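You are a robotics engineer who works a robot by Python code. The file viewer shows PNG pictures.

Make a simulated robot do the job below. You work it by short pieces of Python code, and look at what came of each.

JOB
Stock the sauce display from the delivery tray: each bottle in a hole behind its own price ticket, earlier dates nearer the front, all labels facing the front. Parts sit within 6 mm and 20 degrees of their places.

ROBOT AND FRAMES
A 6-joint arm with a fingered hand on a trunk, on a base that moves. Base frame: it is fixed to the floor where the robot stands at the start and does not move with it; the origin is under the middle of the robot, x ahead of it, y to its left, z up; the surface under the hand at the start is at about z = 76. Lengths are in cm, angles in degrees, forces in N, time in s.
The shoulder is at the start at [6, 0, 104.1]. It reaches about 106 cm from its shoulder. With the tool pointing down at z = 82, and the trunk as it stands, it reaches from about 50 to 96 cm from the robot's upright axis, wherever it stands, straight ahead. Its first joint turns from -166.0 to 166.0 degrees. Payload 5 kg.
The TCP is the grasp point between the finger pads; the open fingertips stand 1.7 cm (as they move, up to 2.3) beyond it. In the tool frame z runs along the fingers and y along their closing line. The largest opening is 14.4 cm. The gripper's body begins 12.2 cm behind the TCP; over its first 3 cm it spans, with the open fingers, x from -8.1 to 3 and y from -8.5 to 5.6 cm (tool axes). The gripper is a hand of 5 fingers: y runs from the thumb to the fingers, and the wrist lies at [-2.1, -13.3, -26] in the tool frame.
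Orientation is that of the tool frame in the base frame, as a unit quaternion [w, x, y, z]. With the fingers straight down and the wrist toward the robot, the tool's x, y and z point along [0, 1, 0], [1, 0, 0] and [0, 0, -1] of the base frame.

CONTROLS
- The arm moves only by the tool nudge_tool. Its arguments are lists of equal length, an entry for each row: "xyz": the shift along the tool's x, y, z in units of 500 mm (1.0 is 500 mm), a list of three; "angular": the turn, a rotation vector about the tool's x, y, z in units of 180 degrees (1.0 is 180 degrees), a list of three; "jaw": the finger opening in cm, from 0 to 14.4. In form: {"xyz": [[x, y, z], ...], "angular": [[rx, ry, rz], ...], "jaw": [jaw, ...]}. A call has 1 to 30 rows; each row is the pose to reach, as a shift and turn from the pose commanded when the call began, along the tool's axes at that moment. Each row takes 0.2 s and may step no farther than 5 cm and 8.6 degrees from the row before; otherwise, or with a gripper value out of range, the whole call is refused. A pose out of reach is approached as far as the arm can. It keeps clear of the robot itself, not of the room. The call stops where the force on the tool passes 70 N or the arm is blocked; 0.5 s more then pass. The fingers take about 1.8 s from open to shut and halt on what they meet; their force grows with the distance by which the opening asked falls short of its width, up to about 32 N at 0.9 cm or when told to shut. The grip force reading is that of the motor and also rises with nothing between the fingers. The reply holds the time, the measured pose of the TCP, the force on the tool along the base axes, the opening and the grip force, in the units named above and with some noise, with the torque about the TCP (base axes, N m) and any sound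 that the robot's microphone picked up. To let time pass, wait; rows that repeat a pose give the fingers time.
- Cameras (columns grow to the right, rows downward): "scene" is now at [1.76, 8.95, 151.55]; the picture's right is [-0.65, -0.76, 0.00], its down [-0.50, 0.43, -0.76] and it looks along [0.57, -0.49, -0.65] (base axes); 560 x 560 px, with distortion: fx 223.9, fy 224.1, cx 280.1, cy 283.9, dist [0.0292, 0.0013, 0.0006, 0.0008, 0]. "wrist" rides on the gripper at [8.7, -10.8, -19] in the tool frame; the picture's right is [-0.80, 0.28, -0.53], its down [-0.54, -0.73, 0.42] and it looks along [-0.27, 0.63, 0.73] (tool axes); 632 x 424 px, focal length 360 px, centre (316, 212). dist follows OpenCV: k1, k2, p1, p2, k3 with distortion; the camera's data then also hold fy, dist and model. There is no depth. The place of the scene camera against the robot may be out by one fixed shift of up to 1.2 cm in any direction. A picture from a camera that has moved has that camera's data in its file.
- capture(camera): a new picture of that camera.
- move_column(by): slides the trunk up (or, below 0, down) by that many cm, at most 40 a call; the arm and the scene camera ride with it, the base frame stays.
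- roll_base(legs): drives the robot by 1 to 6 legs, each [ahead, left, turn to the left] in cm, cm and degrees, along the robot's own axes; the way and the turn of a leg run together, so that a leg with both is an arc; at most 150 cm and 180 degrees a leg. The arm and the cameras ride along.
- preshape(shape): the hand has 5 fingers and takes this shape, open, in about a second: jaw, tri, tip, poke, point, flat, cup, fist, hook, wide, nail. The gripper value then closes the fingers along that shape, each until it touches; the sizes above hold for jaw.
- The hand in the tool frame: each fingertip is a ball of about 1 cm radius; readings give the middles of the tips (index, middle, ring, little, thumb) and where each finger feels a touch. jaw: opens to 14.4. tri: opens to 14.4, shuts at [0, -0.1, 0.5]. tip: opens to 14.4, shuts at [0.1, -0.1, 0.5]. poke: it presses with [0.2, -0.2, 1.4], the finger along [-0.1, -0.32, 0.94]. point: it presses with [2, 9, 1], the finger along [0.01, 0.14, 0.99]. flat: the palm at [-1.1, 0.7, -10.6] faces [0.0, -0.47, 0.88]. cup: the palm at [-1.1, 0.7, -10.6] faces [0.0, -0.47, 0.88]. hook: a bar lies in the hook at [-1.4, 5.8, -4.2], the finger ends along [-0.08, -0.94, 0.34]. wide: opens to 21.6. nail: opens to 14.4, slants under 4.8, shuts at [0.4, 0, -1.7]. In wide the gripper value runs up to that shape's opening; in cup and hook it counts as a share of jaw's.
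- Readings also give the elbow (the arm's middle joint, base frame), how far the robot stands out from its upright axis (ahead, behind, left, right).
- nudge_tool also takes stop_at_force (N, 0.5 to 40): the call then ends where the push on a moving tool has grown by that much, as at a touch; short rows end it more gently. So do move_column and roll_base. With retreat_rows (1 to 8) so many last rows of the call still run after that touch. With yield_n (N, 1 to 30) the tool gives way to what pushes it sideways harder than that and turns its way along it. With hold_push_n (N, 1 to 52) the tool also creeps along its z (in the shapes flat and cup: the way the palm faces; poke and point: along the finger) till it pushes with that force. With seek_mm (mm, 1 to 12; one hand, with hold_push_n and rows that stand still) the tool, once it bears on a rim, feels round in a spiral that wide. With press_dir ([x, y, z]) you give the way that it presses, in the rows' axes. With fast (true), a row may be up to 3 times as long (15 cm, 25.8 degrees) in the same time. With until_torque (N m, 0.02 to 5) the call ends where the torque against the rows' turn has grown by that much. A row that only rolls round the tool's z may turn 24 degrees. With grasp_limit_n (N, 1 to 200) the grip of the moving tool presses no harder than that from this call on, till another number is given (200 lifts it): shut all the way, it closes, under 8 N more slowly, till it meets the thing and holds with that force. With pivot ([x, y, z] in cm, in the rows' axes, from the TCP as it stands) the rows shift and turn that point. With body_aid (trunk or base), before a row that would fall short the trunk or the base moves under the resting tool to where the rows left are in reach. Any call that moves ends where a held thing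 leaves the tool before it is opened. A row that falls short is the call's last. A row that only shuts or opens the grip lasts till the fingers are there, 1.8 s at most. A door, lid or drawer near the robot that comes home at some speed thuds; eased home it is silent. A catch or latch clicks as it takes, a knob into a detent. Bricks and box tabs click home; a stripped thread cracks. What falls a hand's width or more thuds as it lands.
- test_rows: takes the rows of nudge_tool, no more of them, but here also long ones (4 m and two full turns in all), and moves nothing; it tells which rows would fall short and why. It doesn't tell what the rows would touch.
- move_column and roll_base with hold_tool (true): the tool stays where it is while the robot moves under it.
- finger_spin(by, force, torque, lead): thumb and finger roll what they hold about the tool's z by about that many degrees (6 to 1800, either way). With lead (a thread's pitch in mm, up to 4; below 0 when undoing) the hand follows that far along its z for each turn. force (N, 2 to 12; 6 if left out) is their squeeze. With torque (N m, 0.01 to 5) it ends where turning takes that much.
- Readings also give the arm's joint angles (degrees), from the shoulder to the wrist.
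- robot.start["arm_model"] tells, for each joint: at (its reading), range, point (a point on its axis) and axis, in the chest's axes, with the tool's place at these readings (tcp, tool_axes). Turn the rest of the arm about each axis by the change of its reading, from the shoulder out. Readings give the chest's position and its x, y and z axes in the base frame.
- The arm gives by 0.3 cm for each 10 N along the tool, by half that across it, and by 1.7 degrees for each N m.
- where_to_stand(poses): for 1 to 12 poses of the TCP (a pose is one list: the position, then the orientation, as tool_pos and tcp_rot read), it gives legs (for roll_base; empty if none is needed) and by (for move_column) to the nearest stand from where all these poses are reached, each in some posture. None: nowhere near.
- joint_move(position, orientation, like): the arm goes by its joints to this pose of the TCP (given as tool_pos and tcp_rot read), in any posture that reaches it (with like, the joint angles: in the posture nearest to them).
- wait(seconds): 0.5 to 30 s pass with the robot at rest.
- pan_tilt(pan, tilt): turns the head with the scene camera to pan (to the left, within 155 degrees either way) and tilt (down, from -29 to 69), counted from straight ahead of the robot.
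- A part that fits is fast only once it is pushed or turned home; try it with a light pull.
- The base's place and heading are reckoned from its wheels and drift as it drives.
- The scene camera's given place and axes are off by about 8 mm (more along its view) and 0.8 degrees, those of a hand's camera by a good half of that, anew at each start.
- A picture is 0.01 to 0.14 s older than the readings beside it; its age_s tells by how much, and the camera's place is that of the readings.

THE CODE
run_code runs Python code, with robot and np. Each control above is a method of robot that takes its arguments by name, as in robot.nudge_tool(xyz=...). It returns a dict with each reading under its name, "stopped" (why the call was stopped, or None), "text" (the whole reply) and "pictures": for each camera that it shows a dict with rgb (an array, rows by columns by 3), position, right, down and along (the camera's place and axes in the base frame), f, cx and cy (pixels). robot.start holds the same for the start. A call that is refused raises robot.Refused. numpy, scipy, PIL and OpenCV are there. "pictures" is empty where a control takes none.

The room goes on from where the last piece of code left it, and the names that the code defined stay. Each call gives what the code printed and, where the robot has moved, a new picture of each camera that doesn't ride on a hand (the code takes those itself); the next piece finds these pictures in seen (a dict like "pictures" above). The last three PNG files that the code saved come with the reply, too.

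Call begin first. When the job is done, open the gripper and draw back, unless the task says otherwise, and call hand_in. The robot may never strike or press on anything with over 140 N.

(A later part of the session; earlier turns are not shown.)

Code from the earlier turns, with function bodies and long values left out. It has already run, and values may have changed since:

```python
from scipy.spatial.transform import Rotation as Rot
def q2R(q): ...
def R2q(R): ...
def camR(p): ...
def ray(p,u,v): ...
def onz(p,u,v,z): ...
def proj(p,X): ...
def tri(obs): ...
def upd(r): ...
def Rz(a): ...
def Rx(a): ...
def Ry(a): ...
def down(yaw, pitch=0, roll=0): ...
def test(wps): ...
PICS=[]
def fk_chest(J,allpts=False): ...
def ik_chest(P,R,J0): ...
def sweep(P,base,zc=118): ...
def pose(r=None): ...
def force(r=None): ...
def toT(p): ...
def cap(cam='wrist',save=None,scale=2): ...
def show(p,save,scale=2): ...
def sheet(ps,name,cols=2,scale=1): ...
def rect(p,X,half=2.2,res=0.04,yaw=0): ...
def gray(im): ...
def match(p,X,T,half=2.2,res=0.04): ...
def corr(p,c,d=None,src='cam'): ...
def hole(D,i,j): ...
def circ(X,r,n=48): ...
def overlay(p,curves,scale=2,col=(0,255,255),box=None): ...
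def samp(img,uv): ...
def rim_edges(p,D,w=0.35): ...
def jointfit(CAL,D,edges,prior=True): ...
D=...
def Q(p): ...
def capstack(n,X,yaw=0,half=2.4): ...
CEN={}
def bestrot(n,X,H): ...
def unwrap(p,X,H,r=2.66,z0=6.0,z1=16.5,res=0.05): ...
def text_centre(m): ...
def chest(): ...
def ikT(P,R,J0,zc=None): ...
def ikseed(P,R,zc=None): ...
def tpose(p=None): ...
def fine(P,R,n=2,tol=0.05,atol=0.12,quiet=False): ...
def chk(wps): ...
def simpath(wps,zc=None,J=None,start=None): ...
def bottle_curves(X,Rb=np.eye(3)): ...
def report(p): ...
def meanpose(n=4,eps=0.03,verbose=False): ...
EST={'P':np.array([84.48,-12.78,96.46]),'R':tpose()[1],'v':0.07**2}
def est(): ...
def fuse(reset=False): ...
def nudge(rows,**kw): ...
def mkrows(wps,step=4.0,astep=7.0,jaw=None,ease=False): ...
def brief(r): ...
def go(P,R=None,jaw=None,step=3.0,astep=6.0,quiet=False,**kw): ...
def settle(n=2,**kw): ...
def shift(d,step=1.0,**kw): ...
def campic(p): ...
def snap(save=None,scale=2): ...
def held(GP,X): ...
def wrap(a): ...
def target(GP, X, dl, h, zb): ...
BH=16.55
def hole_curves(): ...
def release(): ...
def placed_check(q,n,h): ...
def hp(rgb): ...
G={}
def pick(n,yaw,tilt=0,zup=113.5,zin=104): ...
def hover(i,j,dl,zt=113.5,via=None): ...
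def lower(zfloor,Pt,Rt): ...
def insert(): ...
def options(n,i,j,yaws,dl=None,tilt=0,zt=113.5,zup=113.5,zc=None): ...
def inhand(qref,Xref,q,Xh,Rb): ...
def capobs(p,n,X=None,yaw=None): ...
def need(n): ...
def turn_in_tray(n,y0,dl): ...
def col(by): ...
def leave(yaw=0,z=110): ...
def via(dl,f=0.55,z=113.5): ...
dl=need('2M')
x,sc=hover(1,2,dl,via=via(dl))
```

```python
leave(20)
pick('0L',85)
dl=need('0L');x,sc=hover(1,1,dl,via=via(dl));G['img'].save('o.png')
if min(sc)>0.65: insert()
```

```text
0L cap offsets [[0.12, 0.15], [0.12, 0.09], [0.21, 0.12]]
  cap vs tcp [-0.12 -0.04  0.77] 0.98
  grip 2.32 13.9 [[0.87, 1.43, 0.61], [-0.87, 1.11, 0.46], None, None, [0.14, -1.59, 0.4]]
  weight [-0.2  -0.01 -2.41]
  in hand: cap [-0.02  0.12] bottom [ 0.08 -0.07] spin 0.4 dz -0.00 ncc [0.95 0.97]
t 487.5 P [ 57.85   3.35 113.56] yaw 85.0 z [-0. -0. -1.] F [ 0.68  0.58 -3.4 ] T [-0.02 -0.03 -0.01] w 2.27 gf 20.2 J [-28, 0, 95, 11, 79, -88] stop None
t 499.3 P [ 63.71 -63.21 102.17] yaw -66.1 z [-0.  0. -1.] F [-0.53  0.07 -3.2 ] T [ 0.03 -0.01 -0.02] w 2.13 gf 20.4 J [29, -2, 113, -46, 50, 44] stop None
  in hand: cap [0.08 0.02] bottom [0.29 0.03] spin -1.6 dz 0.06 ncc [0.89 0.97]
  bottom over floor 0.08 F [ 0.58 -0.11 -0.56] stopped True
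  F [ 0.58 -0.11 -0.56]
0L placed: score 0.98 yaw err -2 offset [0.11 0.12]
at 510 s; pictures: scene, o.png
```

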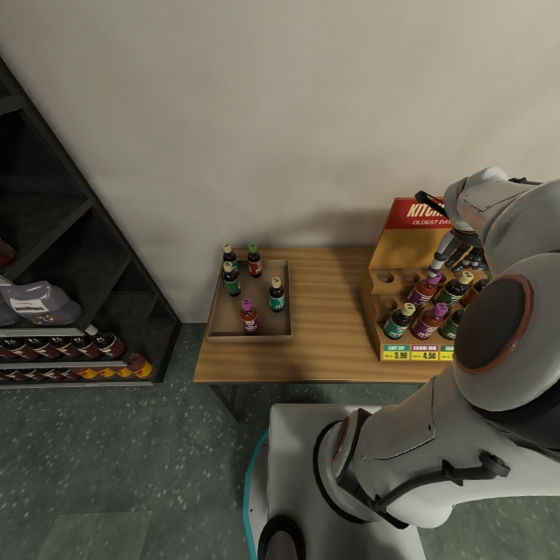

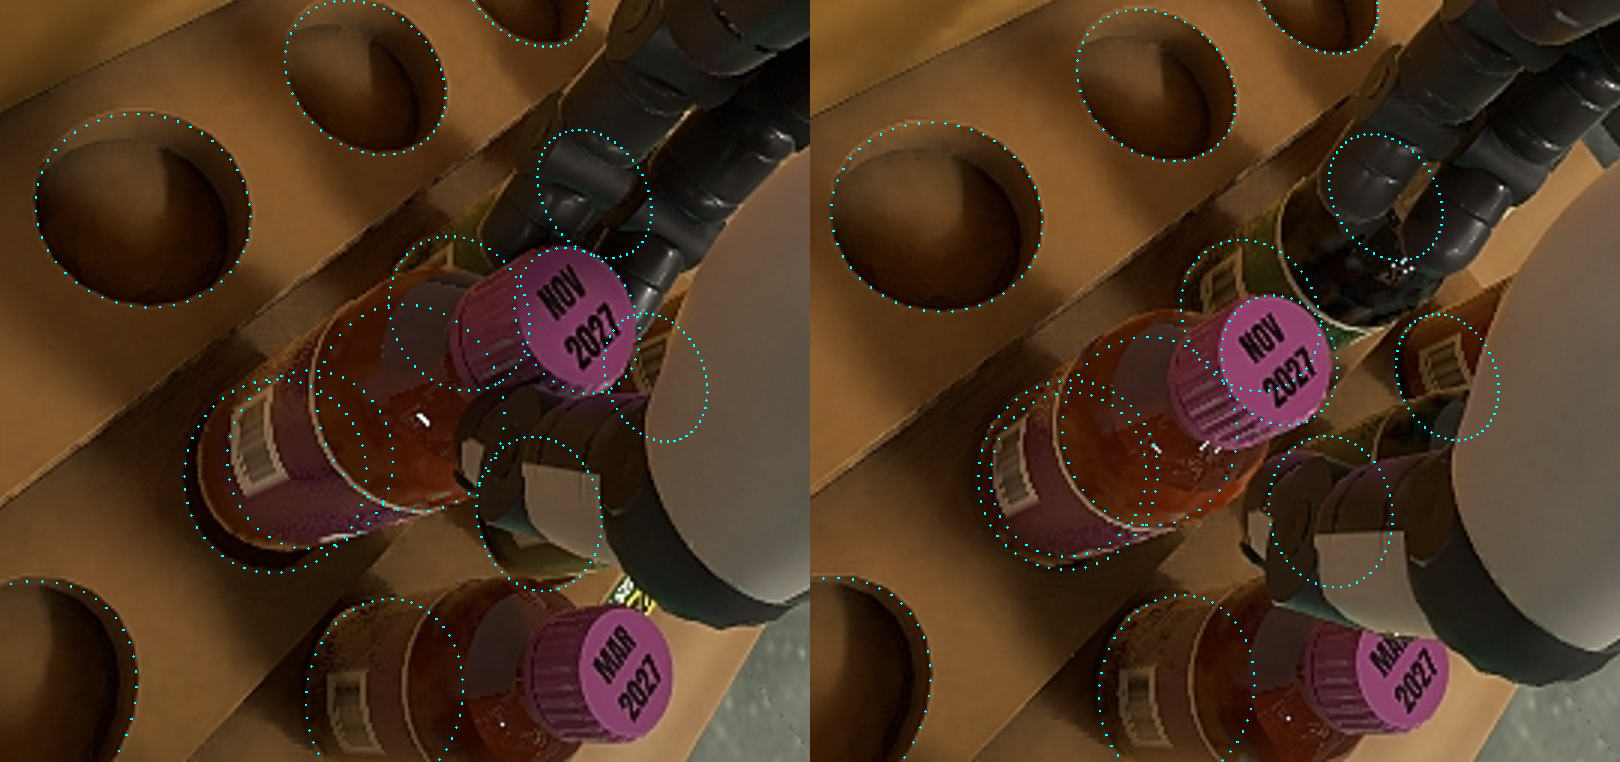

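```python
leave(-20,z=108)
col(8)
go((72,-12,106),down(40),quiet=True)
pick('3L',68)
dl=need('3L');x,sc=hover(1,0,dl,via=via(dl,0.7));G['img'].save('o.png')
if min(sc)>0.65: insert()
```

```text
t 516.4 P [ 60.82 -33.99 115.72] yaw -19.8 z [ 0.   -0.01 -1.  ] F [-0.58 -0.56  0.3 ] T [-0.   -0.02 -0.02] w 5.26 gf 0.1 J [0, -27, 127, -31, 53, 15] stop None
3L cap offsets [[0.0, 0.06], [0.06, 0.09], [-0.09, 0.06]]
  cap vs tcp [-0.02  0.01  0.77] 0.96
  grip 2.32 13.5 [[0.83, 1.53, 0.58], [-0.62, 1.36, 0.55], None, None, [0.11, -1.54, 0.37]]
  weight [-0.1   0.24 -3.02]
  in hand: cap [0.04 0.23] bottom [ 0.19 -0.13] spin 1.3 dz 0.01 ncc [0.98 0.97]
t 537.8 P [ 86.79   6.49 113.55] yaw 68.0 z [-0.  0. -1.] F [-0.14 -0.66 -2.6 ] T [ 0.03 -0.01  0.  ] w 2.29 gf 20.1 J [-20, 47, 40, 5, 81, -75] stop None
t 549.4 P [ 63.76 -53.95 102.19] yaw -82.5 z [ 0. -0. -1.] F [-0.22  0.05 -3.5 ] T [0.01 0.   0.  ] w 2.24 gf 20.1 J [13, 2, 121, -62, 61, 80] stop None
  in hand: cap [-0.01 -0.18] bottom [ 0.   -0.03] spin 1.4 dz -0.02 ncc [0.92 0.98]
  bottom over floor 0.06 F [-0.55  0.53 -1.22] stopped True
  F [-0.58  0.66 -0.79]
3L placed: score 0.98 yaw err 2 offset [ 0.06 -0.04]
at 561 s; pictures: scene, o.png
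```

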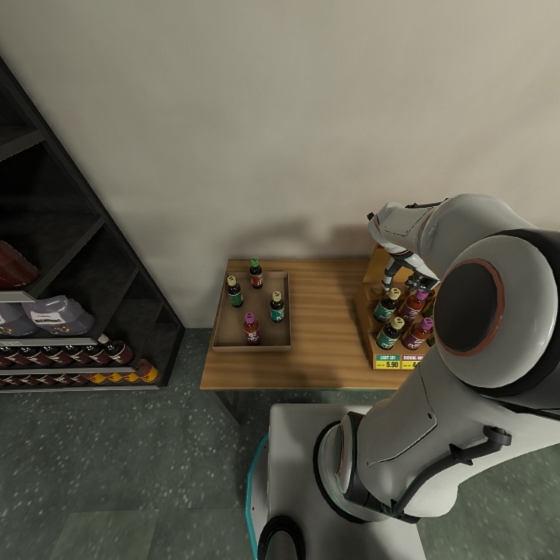

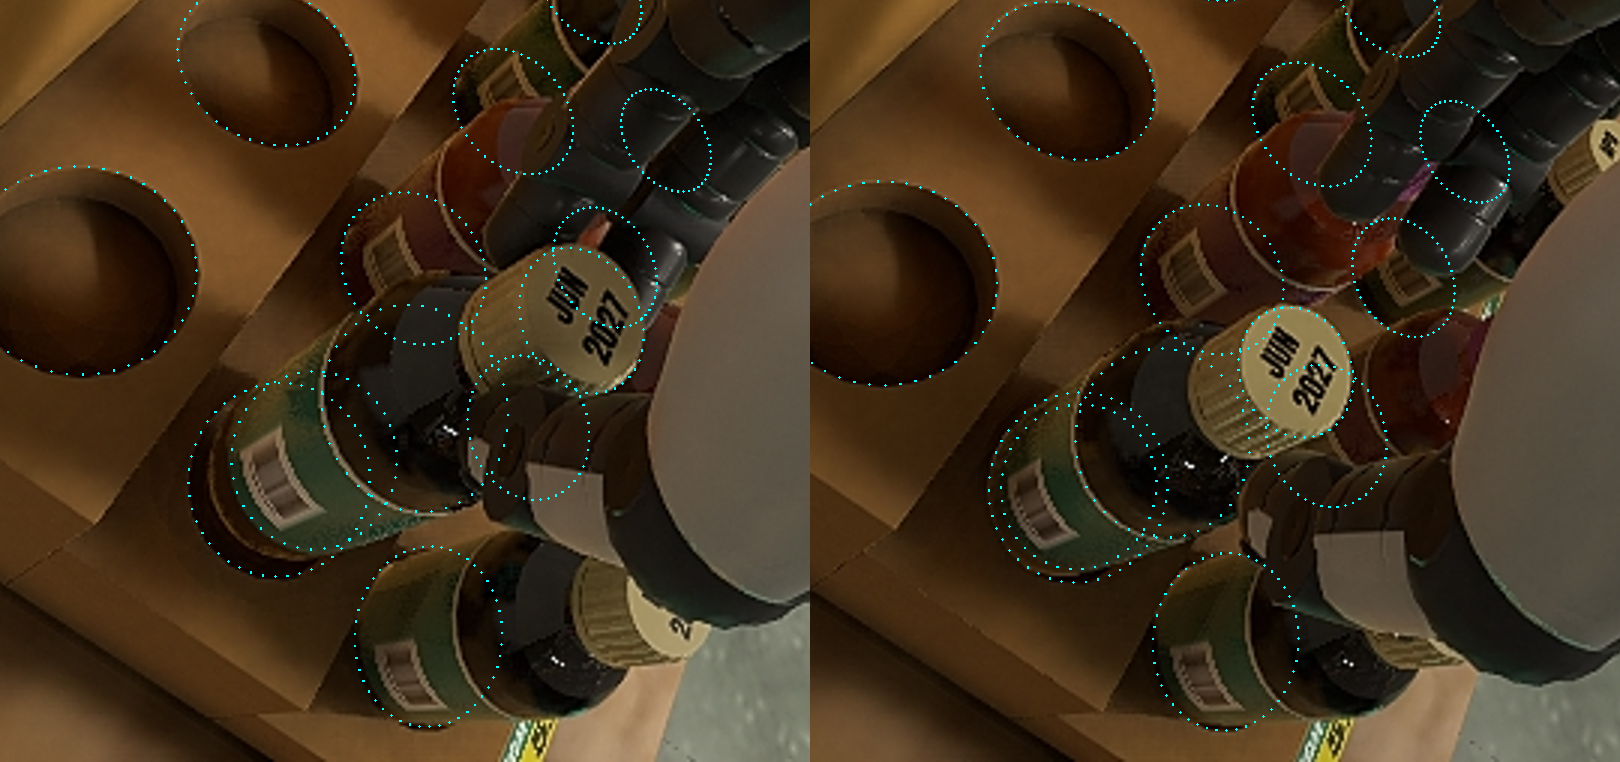

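```python
leave(-40,z=110)
n='3M';dl=need(n);y=-90+D[3]-dl;print(dl,y)
options(n,2,3,[round(y)],dl=dl,tilt=10,zt=118)
pick(n,y,tilt=10)
q=snap();inhand(G['qref'],G['X'],q,*held(G['GP'],G['X']))
overlay(q,bottle_curves(*held(G['GP'],G['X'])),3,box=(130,170,400,424)).save('o.png')
```

```text
-55.5842605457118 -34.00000000000003
3M -34 -90 sim min [-29.   6.  70. -57.  48.  46.] max [ 38.  34.  94. -46.  69.  81.] err 0.0 maxstep 10.0
3M cap offsets [[-0.03, -0.09], [-0.09, 0.12], [-0.06, 0.06]]
  cap vs tcp [0.04 0.04 0.74] 0.98
  grip 2.15 19.7 [[0.89, 1.35, 0.5], [-0.82, 1.49, 0.67], None, None, [-0.04, -1.54, 0.39]]
  weight [-0.1   0.28 -2.72]
  in hand: cap [ 0.09 -0.11] bottom [-0.01 -0.03] spin 1.5 dz 0.00 ncc [0.99 0.98]
t 586.2 P [ 86.66  -3.9  113.6 ] yaw -34.1 z [ 0.1   0.14 -0.99] F [-0.14 -0.66 -3.  ] T [-0.02  0.    0.01] w 2.15 gf 20.2 J [-29, 27, 73, -53, 69, 60] stop None
  in hand: cap [ 0.06 -0.12] bottom [0.04 0.14] spin 0.2 dz 0.01 ncc [0.96 0.98]
at 586 s; pictures: scene, o.png
```

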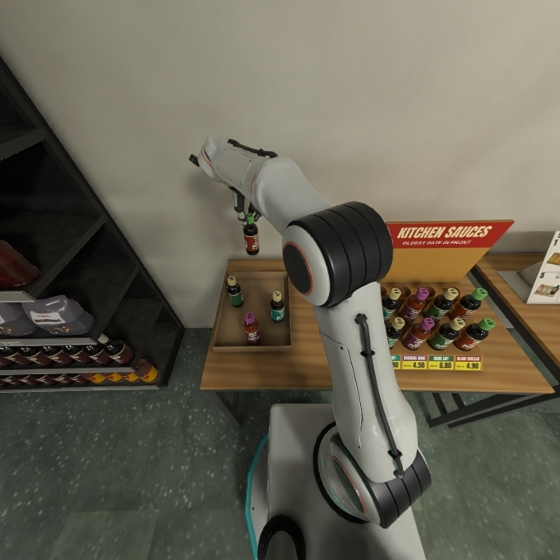

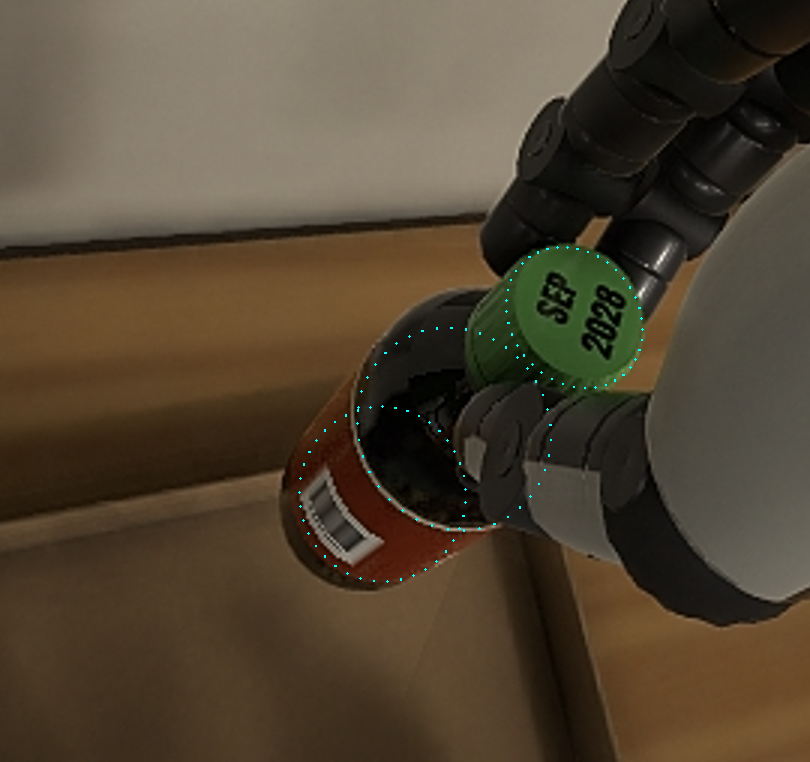

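```python
def hover_back(j,dl,zt=118.5):
    h=hole(D,2,j);GP,X=G['GP'],G['X'];Pt,Rt=target(GP,X,dl,h,h[2]+1.0)
    wps=[(np.array([66,-30,zt]),Rz(dl*0.8)@GP[1]),(np.r_[66,Pt[1],zt],Rt)]
    assert chk(wps+[(np.r_[Pt[:2],zt],Rt),(Pt-[0,0,3.3],Rt)])
    for w in wps:
        r=go(*w,quiet=True);assert not r['stopped']
    x,sc=inhand(G['qref'],X,snap(),*held(GP,X));assert np.linalg.norm(x[2:4])<0.7
    r=go(np.r_[Pt[:2],zt],Rt,step=1,stop_at_force=4,quiet=True);assert not r['stopped']
    r=go(Pt+[0,0,2],Rt,step=1,stop_at_force=4,quiet=True);assert not r['stopped']
    go(Pt+[0,0,1],Rt,quiet=True);go(Pt,Rt)
    q=snap();x,sc=inhand(G['qref'],X,q,*held(GP,X))
    G.update(h=h,ij=(2,j),Pt=Pt,Rt=Rt,x=x,sc=sc)
    G['img']=overlay(q,bottle_curves(*held(GP,X))+hole_curves(),3,box=(130,170,400,424))
    return x,sc
hover_back(3,dl);G['img'].save('o.png');show(PICS[-1],'w.png')
```

```text
in hand: cap [-0.11 -0.13] bottom [0.29 0.07] spin 0.5 dz -0.01 ncc [0.95 0.98]
t 604.1 P [ 72.68 -81.36 106.71] yaw -89.6 z [ 0.17  0.   -0.98] F [-0.41  0.41 -2.2 ] T [-0.01 -0.02  0.  ] w 2.11 gf 20.2 J [38, 27, 83, -47, 52, 61] stop None
  in hand: cap [-0.14 -0.15] bottom [0.38 0.13] spin 1.1 dz -0.04 ncc [0.91 0.97]
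at 604 s; pictures: scene, o.png, w.png
```

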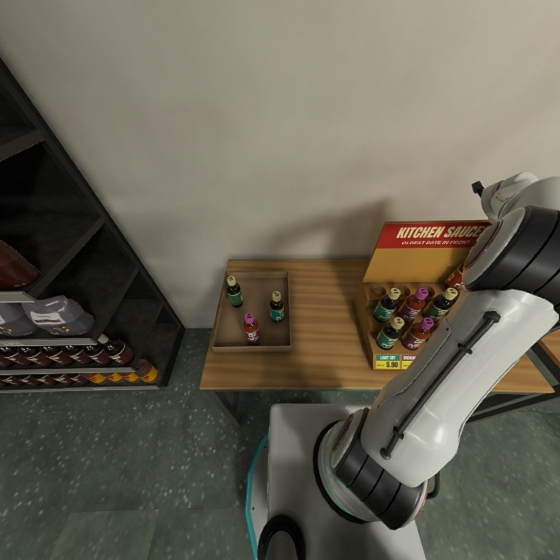

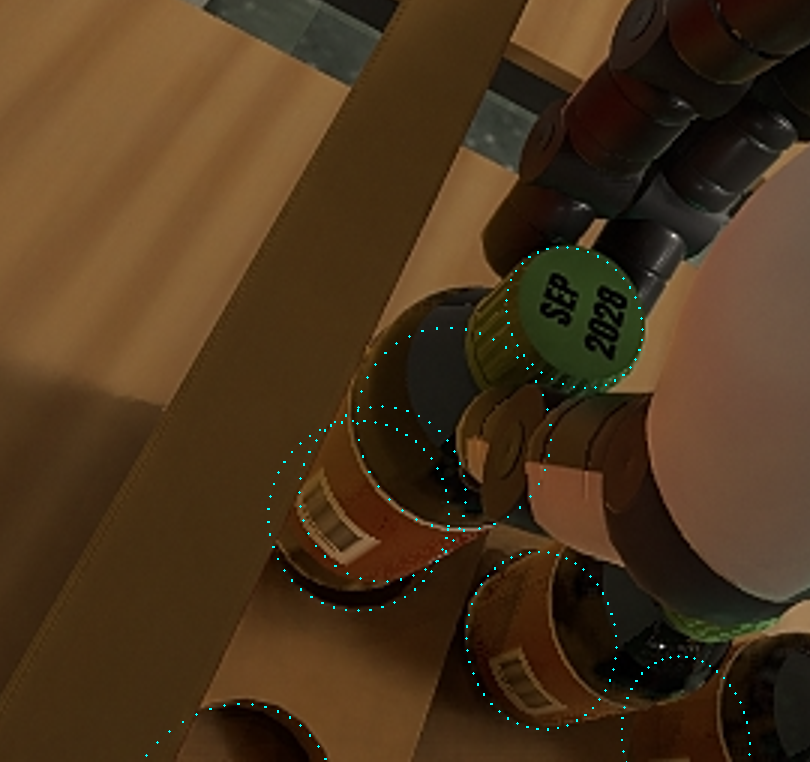

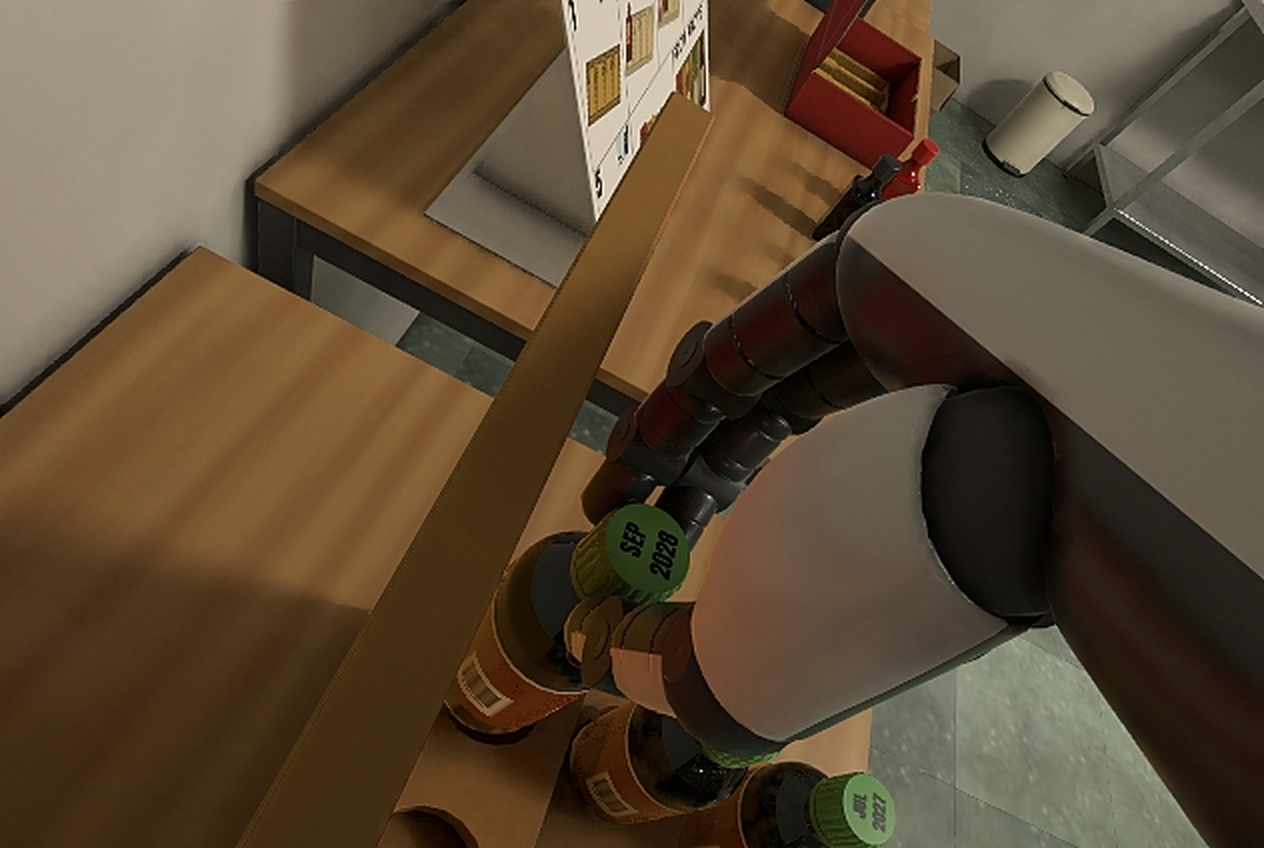

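```python
def upright():
    x=G['x'];X=G['X'];P,R=est();Xh,Rb=held(G['GP'],X)
    Xa=Xh+np.r_[x[:2],x[5]];Ba=Xh+Rb@[0,0,-BH]+np.r_[x[2:4],x[5]];ax=(Xa-Ba)/np.linalg.norm(Xa-Ba)
    Rc=Rot.from_rotvec(np.cross(ax,[0,0,1.])).as_matrix();assert np.linalg.norm(ax[:2])<0.08
    capT=np.r_[G['h'][:2],G['h'][2]+1.0+BH];R2=Rc@R;P2=capT-Rc@(Xa-P)
    Ry_=Rz(np.degrees(np.arctan2(Rb[1,0],Rb[0,0])))
    G['GP']=(X-Ry_.T@(capT-P2),Ry_.T@R2);G['Pt'],G['Rt']=P2,R2
    go(P2,R2);q=snap();G['x'],G['sc']=inhand(G['qref'],X,q,*held(G['GP'],X))
    G['img']=overlay(q,bottle_curves(*held(G['GP'],X))+hole_curves(),3,box=(130,170,400,424))
upright()
if min(G['sc'])>0.65 and np.linalg.norm(G['x'][2:4])<0.3: insert()
```

```text
t 605.3 P [ 72.81 -81.27 106.77] yaw -89.6 z [ 0.14 -0.01 -0.99] F [-0.34 -0.7  -2.  ] T [ 0.02 -0.04 -0.02] w 2.11 gf 20.0 J [37, 27, 81, -50, 54, 60] stop None
  in hand: cap [-0.01  0.  ] bottom [0.14 0.04] spin 1.7 dz 0.01 ncc [0.59 0.97]
at 605 s; pictures: scene
```

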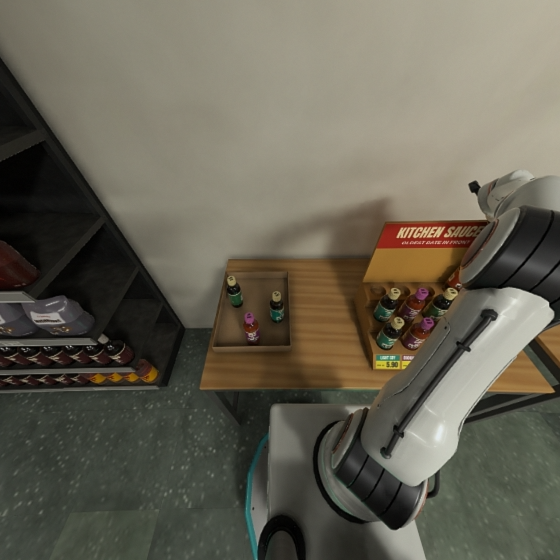

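```python
G['img'].save('o.png')
```

```text
at 605 s; pictures: o.png
```

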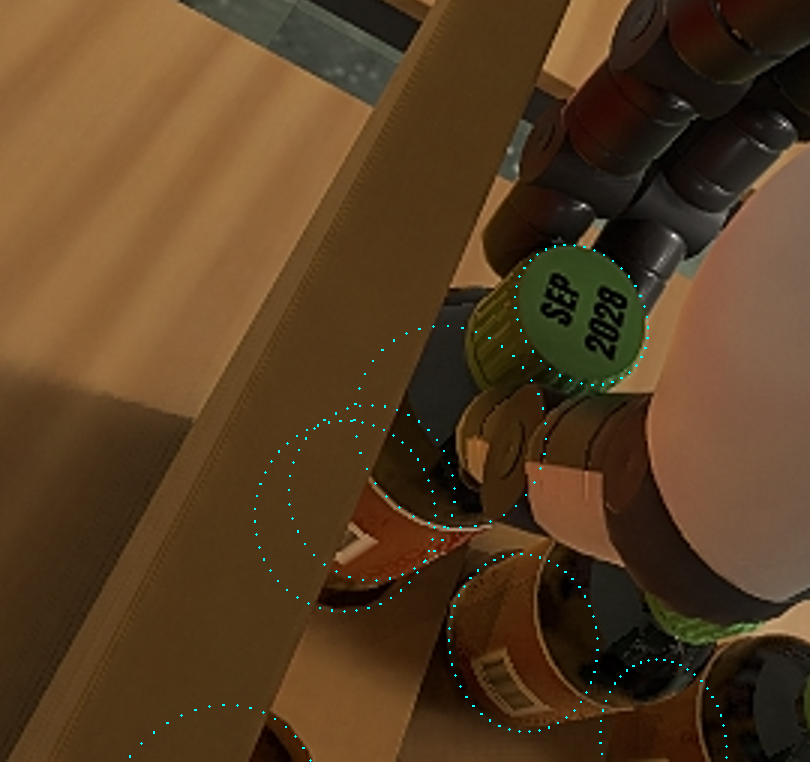

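```python
G['x'][2:4]*=0.6;G['sc']=(0.9,0.9)
insert()
def leave_back(yaw=-40):
    P,R=est();r=go(np.r_[P[0]-0.5,P[1],111],R,step=1.5,quiet=True,stop_at_force=6);assert not r['stopped']
    go((65,P[1],113),R,quiet=True);q=snap();placed_check(q,G['n'],G['h'])
    go((62,-34,113),down(yaw),quiet=True)
leave_back(10)
```

```text
bottom over floor 0.05 F [ 0.39  0.36 -1.61] stopped True
  F [0.5  0.28 0.29]
3M placed: score 0.96 yaw err 0 offset [ 0.03 -0.09]
3M placed: score 0.95 yaw err 0 offset [0.01 0.04]
at 626 s; pictures: scene, o.png
```

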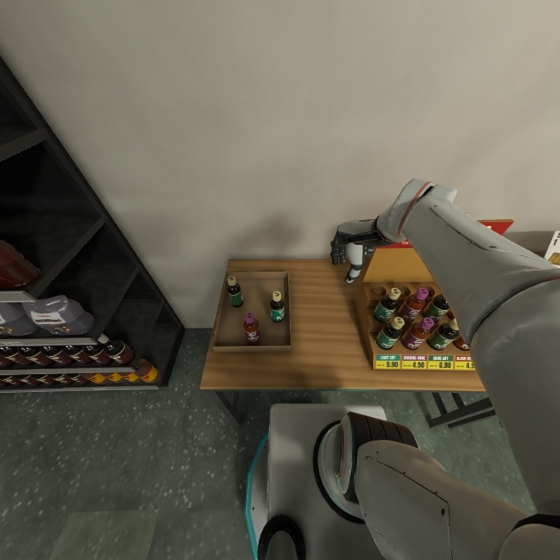

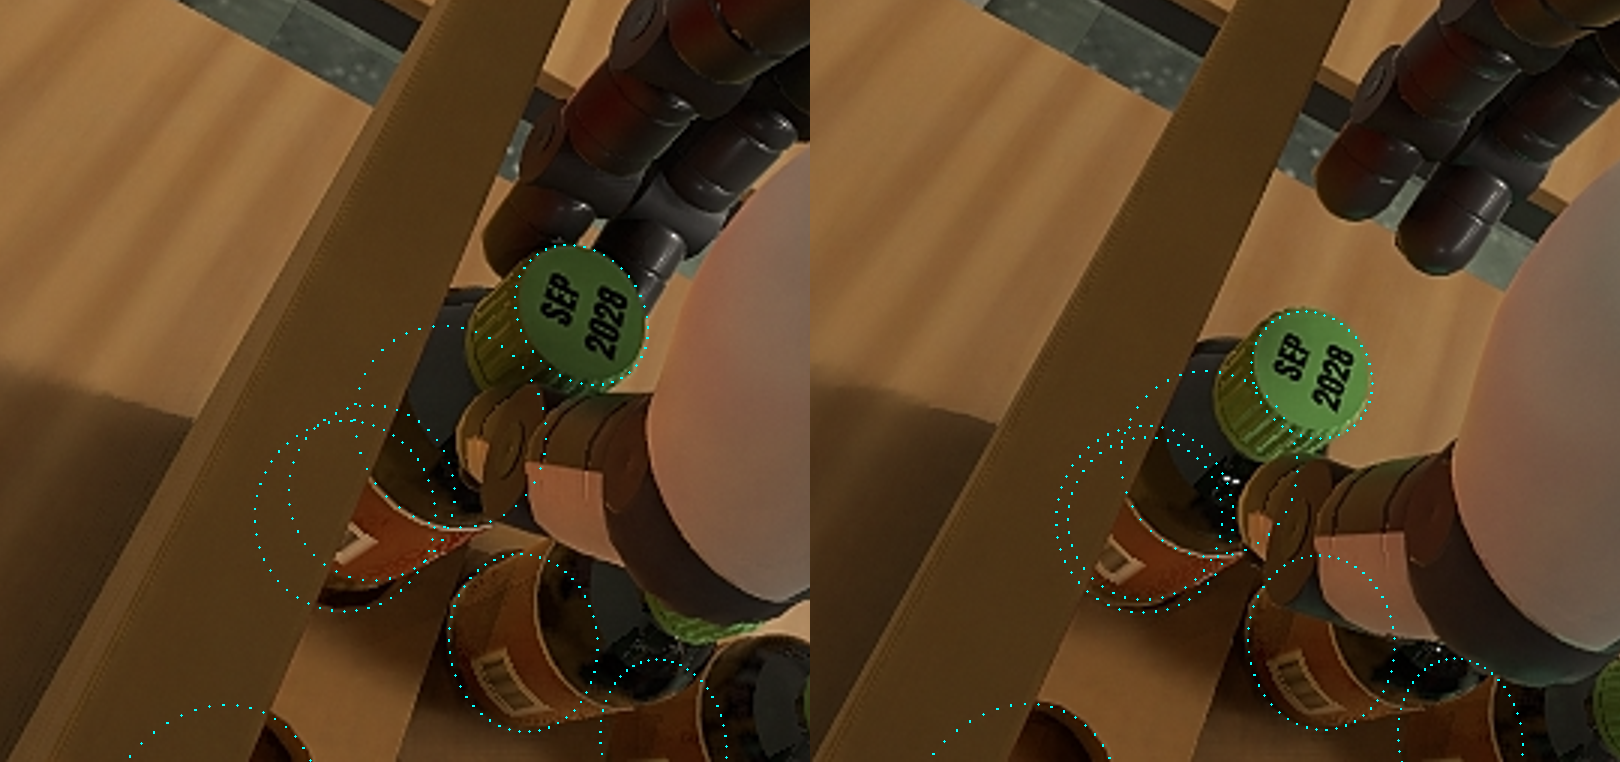

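```python
col(-6)
Pp=CEN['2L']-[0,0,.75];J,e=ikseed(Pp,down(80));simpath([(Pp,down(25)),(Pp,down(-30))],J=J,start=(Pp,down(80)))
turn_in_tray('2L',80,-110)
print(need('2L'));options('2L',2,2,[round(-89.6-need('2L'))],dl=need('2L'),tilt=10,zt=118)
```

```text
t 627.4 P [ 62.05 -33.89 106.94] yaw 9.9 z [-0. -0. -1.] F [-0.2   0.36 -0.6 ] T [0.01 0.01 0.01] w 5.24 gf 0.0 J [13, -22, 127, 8, 48, -47] stop None
sim min [-42.  23.  86. -61.  24. -83.] max [-23.  32. 100.  29.  68.  76.] err 0.0 maxstep 41.0
2L cap offsets [[0.0, 0.15], [0.03, 0.09], [0.09, 0.06]]
  cap vs tcp [0.09 0.01 0.75] 0.97
  grip 2.03 19.8 [[0.93, 1.25, 0.64], [-0.77, 1.07, 0.46], None, None, [0.11, -1.69, 0.41]]
  weight [-0.5  -0.19 -3.22]
  in hand: cap [-0.1  -0.07] bottom [ 0.02 -0.16] spin 1.3 dz 0.01 ncc [0.98 0.97]
t 652.4 P [76.12  4.55 93.61] yaw -29.9 z [ 0.  0. -1.] F [-0.34 -0.29 -3.  ] T [0.01 0.   0.02] w 2.02 gf 20.3 J [-42, 31, 85, -61, 69, 75] stop None
  in hand: cap [-0.07  0.11] bottom [-0.12  0.19] spin 1.0 dz 0.02 ncc [0.94 0.96]
  bottom over floor 0.12 F [-0.35  0.25 -1.81] stopped True
  F [-0.23  0.14 -0.04]
2L turned: score 0.96 yaw err 1.0 moved [0.03 0.18]
-101.5842605457118
2L 12 -90 sim min [-30.  -7.  73. -51.  28.  10.] max [ 31.  18. 101. -15.  77.  66.] err 0.0 maxstep 11.0
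at 665 s; pictures: scene, o.png
```

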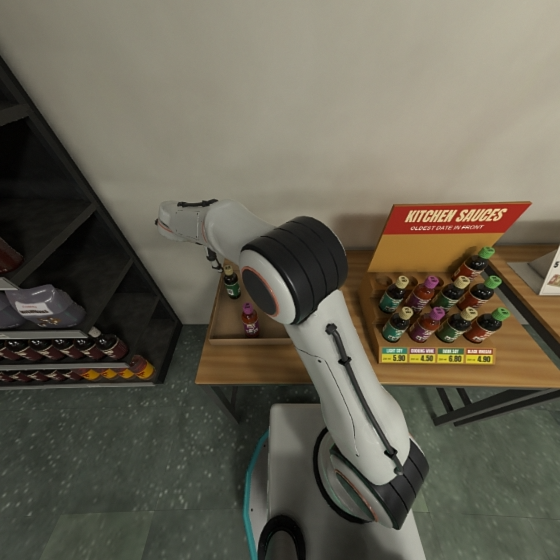

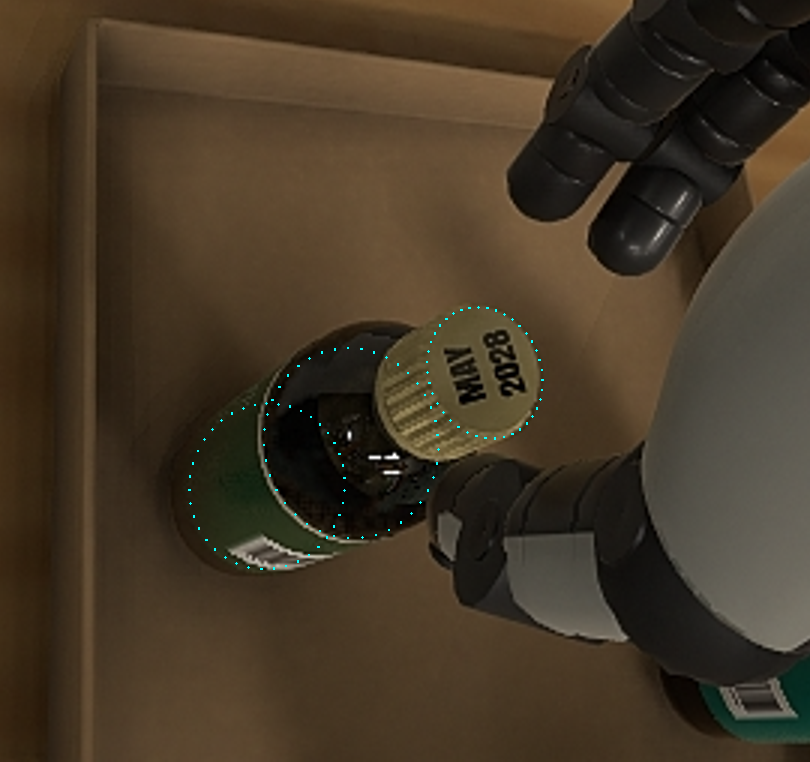

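```python
n='2L';dl=need(n)
pick(n,-90+D[3]-dl,tilt=11)
x,sc=hover_back(2,dl)
if min(sc)>0.65: upright()
G['img'].save('o.png')
```

```text
2L cap offsets [[-0.02, 0.23], [-0.04, 0.17], [0.0, 0.19]]
  cap vs tcp [0.05 0.09 0.76] 0.98
  grip 2.3 20.3 [[0.92, 1.48, 0.45], [-0.87, 1.39, 0.54], None, None, [0.02, -1.4, 0.44]]
  weight [-0.04 -0.06 -3.13]
  in hand: cap [ 0.14 -0.02] bottom [ 0.02 -0.01] spin 0.1 dz 0.01 ncc [0.98 0.98]
t 683.7 P [ 76.14   4.77 113.43] yaw 12.0 z [-0.04  0.19 -0.98] F [ 0.34 -0.12 -2.7 ] T [-0.01  0.02 -0.02] w 2.3 gf 20.0 J [-30, 12, 85, -17, 52, 10] stop None
  in hand: cap [ 0.01 -0.14] bottom [0.32 0.12] spin -0.8 dz 0.03 ncc [0.94 0.98]
t 701.8 P [ 72.59 -72.16 106.7 ] yaw -89.6 z [ 0.19  0.   -0.98] F [-0.15  0.17 -2.7 ] T [-0.05 -0.01 -0.01] w 2.16 gf 19.9 J [31, 16, 90, -50, 59, 63] stop None
  in hand: cap [-0.02 -0.12] bottom [0.27 0.08] spin 0.4 dz 0.03 ncc [0.92 0.97]
t 702.4 P [ 72.62 -72.03 106.66] yaw -89.6 z [ 0.17 -0.01 -0.98] F [ 0.51  0.03 -2.3 ] T [ 0.01 -0.03 -0.03] w 2.16 gf 20.4 J [30, 16, 90, -52, 60, 64] stop None
  in hand: cap [-0.01 -0.  ] bottom [0.06 0.06] spin 0.3 dz 0.00 ncc [0.86 0.97]
at 702 s; pictures: scene, o.png
```

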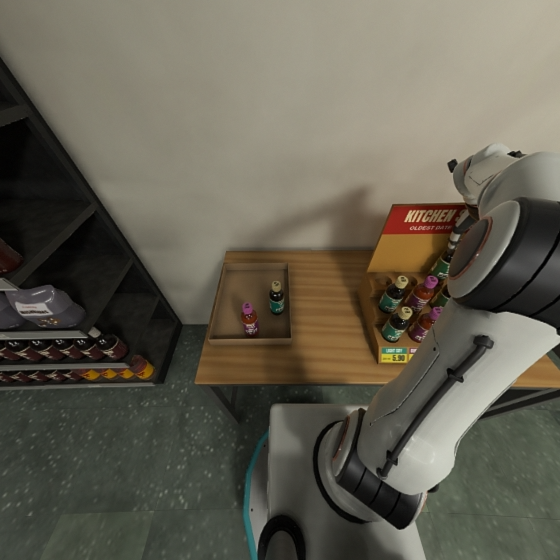

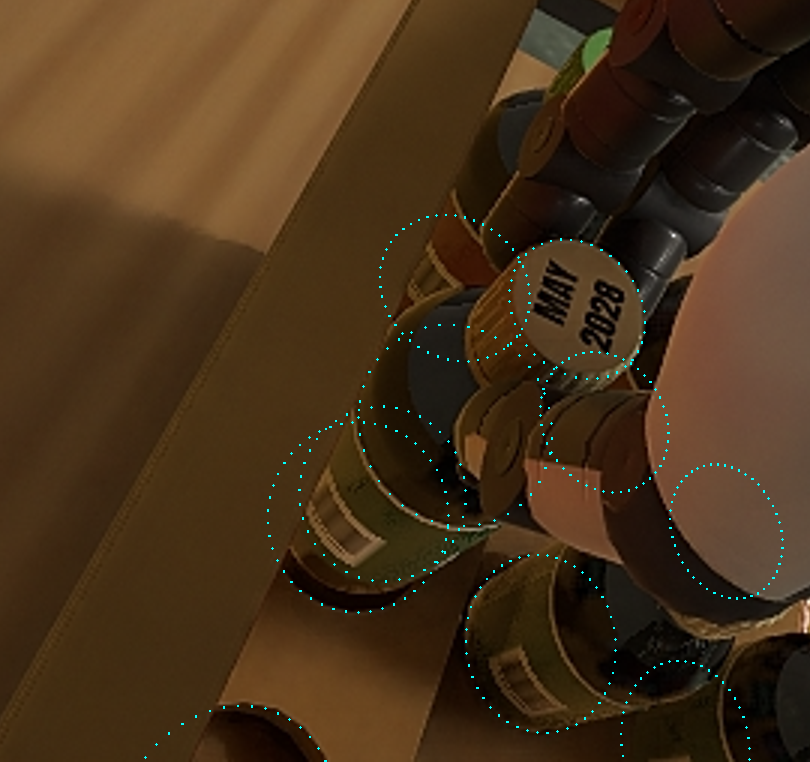

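```python
insert();leave_back(-70)
n='0M';dl=need(n);options(n,2,1,[round(-89.6-dl)],dl=dl,tilt=11,zt=118)
```

```text
bottom over floor 0.09 F [-0.29  0.32 -2.45] stopped True
  F [ 0.64 -0.08  2.26]
2L placed: score 0.94 yaw err 2 offset [0.01 0.03]
2L placed: score 0.95 yaw err 2 offset [-0.12  0.1 ]
0M -79 -90 sim min [-52.  -9.  84. -77.  60.  57.] max [ 22.  13. 107. -55. 123. 117.] err 0.0 maxstep 10.0
at 725 s; pictures: scene, o.png
```

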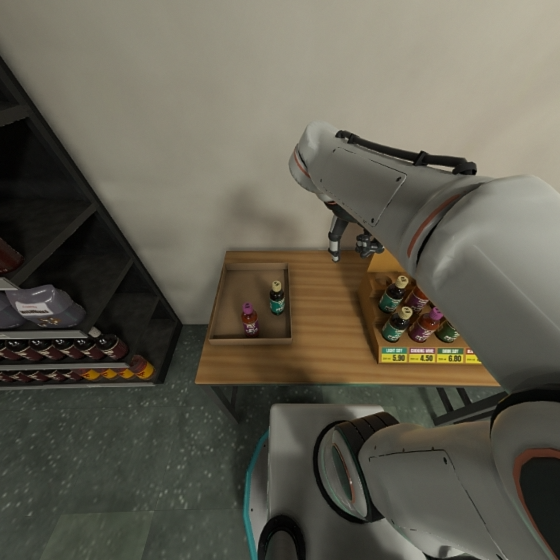

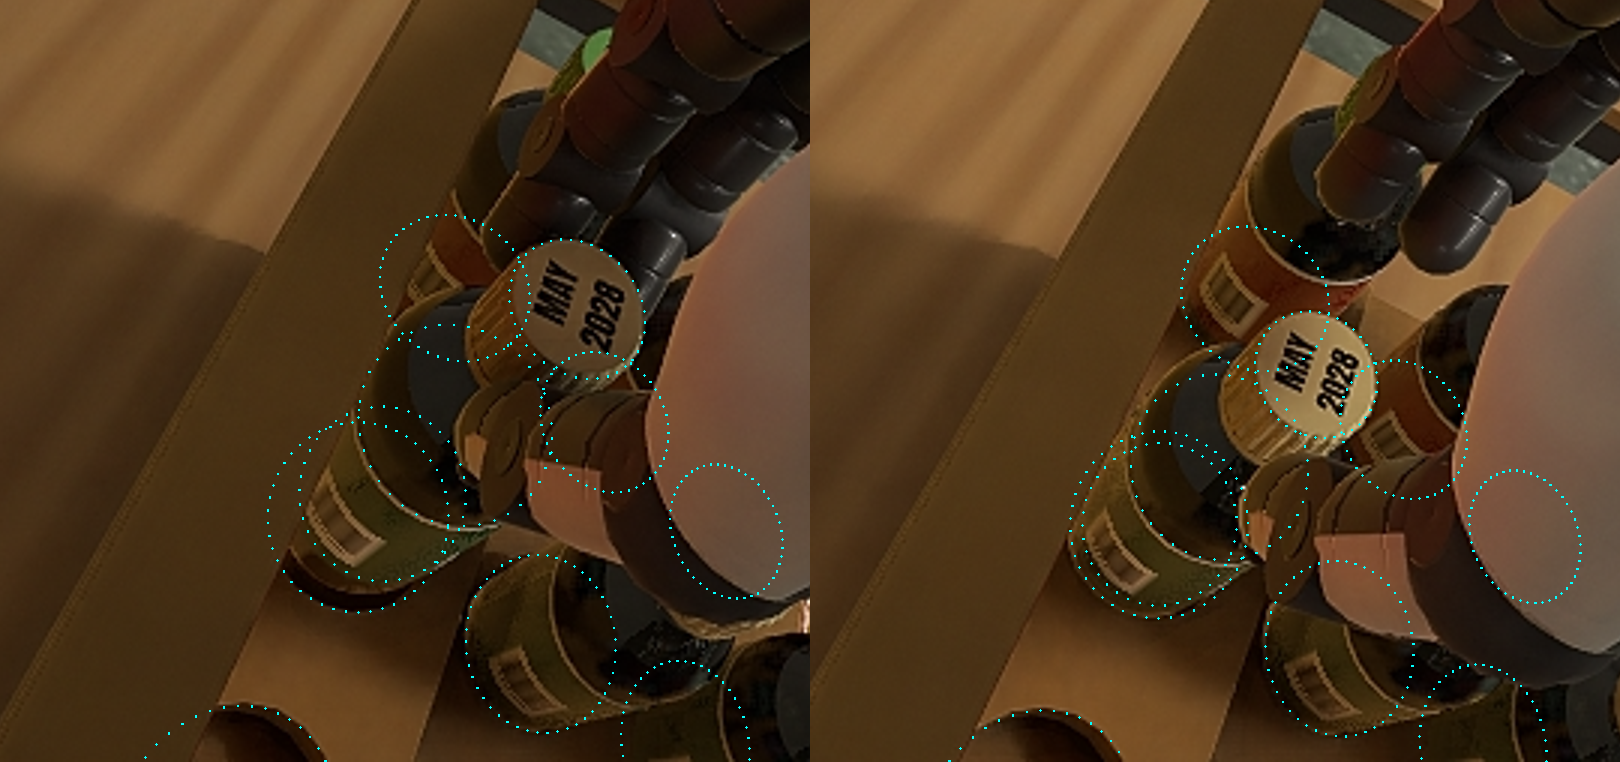

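```python
pick(n,-90+D[3]-dl,tilt=11)
x,sc=hover_back(1,dl)
if min(sc)>0.65: upright()
G['img'].save('o.png')
```

```text
0M cap offsets [[0.12, -0.09], [0.09, -0.06], [0.12, -0.03]]
  cap vs tcp [ 0.03 -0.05  0.74] 0.98
  grip 2.41 20.2 [[0.84, 1.37, 0.45], [-0.79, 1.54, 0.65], None, None, [-0.11, -1.47, 0.39]]
  weight [ 0.16  0.17 -2.93]
  in hand: cap [-0.03 -0.08] bottom [0.27 0.01] spin 0.3 dz 0.01 ncc [0.97 0.97]
t 744.7 P [ 58.52  -4.41 113.54] yaw -79.0 z [ 0.19  0.04 -0.98] F [-0.17  0.27 -2.7 ] T [-0.   -0.02  0.  ] w 2.44 gf 20.5 J [-52, 6, 92, -77, 124, 91] stop None
  in hand: cap [-0.   -0.09] bottom [0.17 0.06] spin 0.8 dz 0.01 ncc [0.9  0.97]
t 761.7 P [ 72.55 -62.98 106.71] yaw -89.6 z [ 0.19  0.   -0.98] F [ 0.34  0.29 -2.5 ] T [ 0.03 -0.    0.  ] w 2.39 gf 19.9 J [22, 9, 98, -55, 64, 72] stop None
  in hand: cap [-0.04 -0.1 ] bottom [0.24 0.1 ] spin -0.1 dz -0.01 ncc [0.88 0.98]
t 762.4 P [ 72.62 -62.89 106.72] yaw -89.6 z [ 0.17 -0.01 -0.98] F [ 0.68  0.58 -2.5 ] T [ 0.01  0.01 -0.01] w 2.39 gf 20.3 J [21, 10, 98, -57, 65, 72] stop None
  in hand: cap [0.01 0.  ] bottom [-0.03  0.01] spin 0.5 dz 0.01 ncc [0.88 0.98]
at 762 s; pictures: scene, o.png
```

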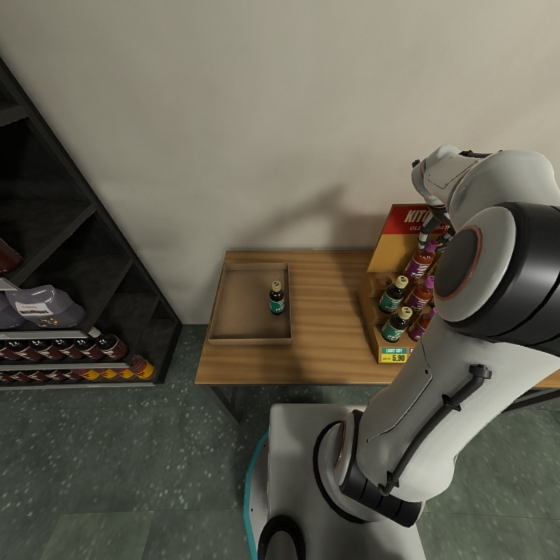

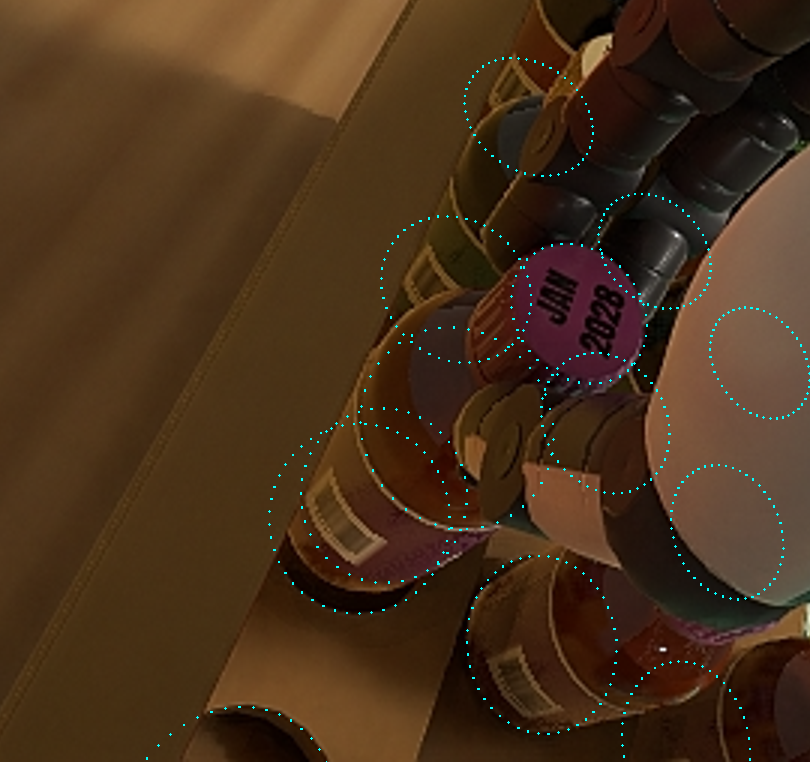

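```python
insert();leave_back(-50)
n='1R';dl=need(n)
pick(n,-90+D[3]-dl,tilt=11)
x,sc=hover_back(0,dl)
if min(sc)>0.65: upright()
G['img'].save('o2.png')
```

```text
bottom over floor 0.08 F [ 0.01 -0.07 -2.67] stopped True
  F [ 0.31 -0.5   1.43]
0M placed: score 0.92 yaw err 2 offset [ 0.28 -0.16]
0M placed: score 0.95 yaw err 2 offset [ 0.35 -0.08]
1R cap offsets [[0.06, 0.0], [0.09, 0.03], [0.15, 0.0]]
  cap vs tcp [-0.04 -0.03  0.78] 0.87
  grip 2.3 20.2 [[0.86, 1.34, 0.46], [-0.86, 1.41, 0.65], None, None, [-0.1, -1.51, 0.4]]
  weight [-0.37 -0.01 -3.24]
  in hand: cap [ 0.12 -0.19] bottom [0.11 0.09] spin 0.9 dz 0.01 ncc [0.99 0.98]
t 802.1 P [ 68.1  -13.88 113.47] yaw -48.4 z [ 0.14  0.13 -0.98] F [-0.56  0.58 -2.3 ] T [ 0.03  0.05 -0.02] w 2.26 gf 19.7 J [-33, -5, 105, -61, 81, 72] stop None
  in hand: cap [-0.08 -0.21] bottom [ 0.3  -0.02] spin 0.7 dz -0.00 ncc [0.94 0.98]
t 816.6 P [ 72.6  -53.86 106.67] yaw -89.5 z [ 0.19  0.   -0.98] F [ 0.34 -0.12 -3.4 ] T [-0.02  0.03 -0.01] w 2.26 gf 20.2 J [11, 5, 103, -60, 70, 80] stop None
  in hand: cap [-0.08 -0.19] bottom [ 0.39 -0.06] spin 1.1 dz -0.04 ncc [0.92 0.97]
t 817.0 P [ 72.65 -53.65 106.71] yaw -89.6 z [ 0.16 -0.01 -0.99] F [-0.05  0.19 -3.4 ] T [0.   0.03 0.01] w 2.26 gf 19.6 J [11, 6, 102, -61, 73, 79] stop None
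  in hand: cap [ 0.01 -0.  ] bottom [-0.02  0.02] spin 2.0 dz 0.00 ncc [0.92 0.98]
at 817 s; pictures: scene, o.png, o2.png
```

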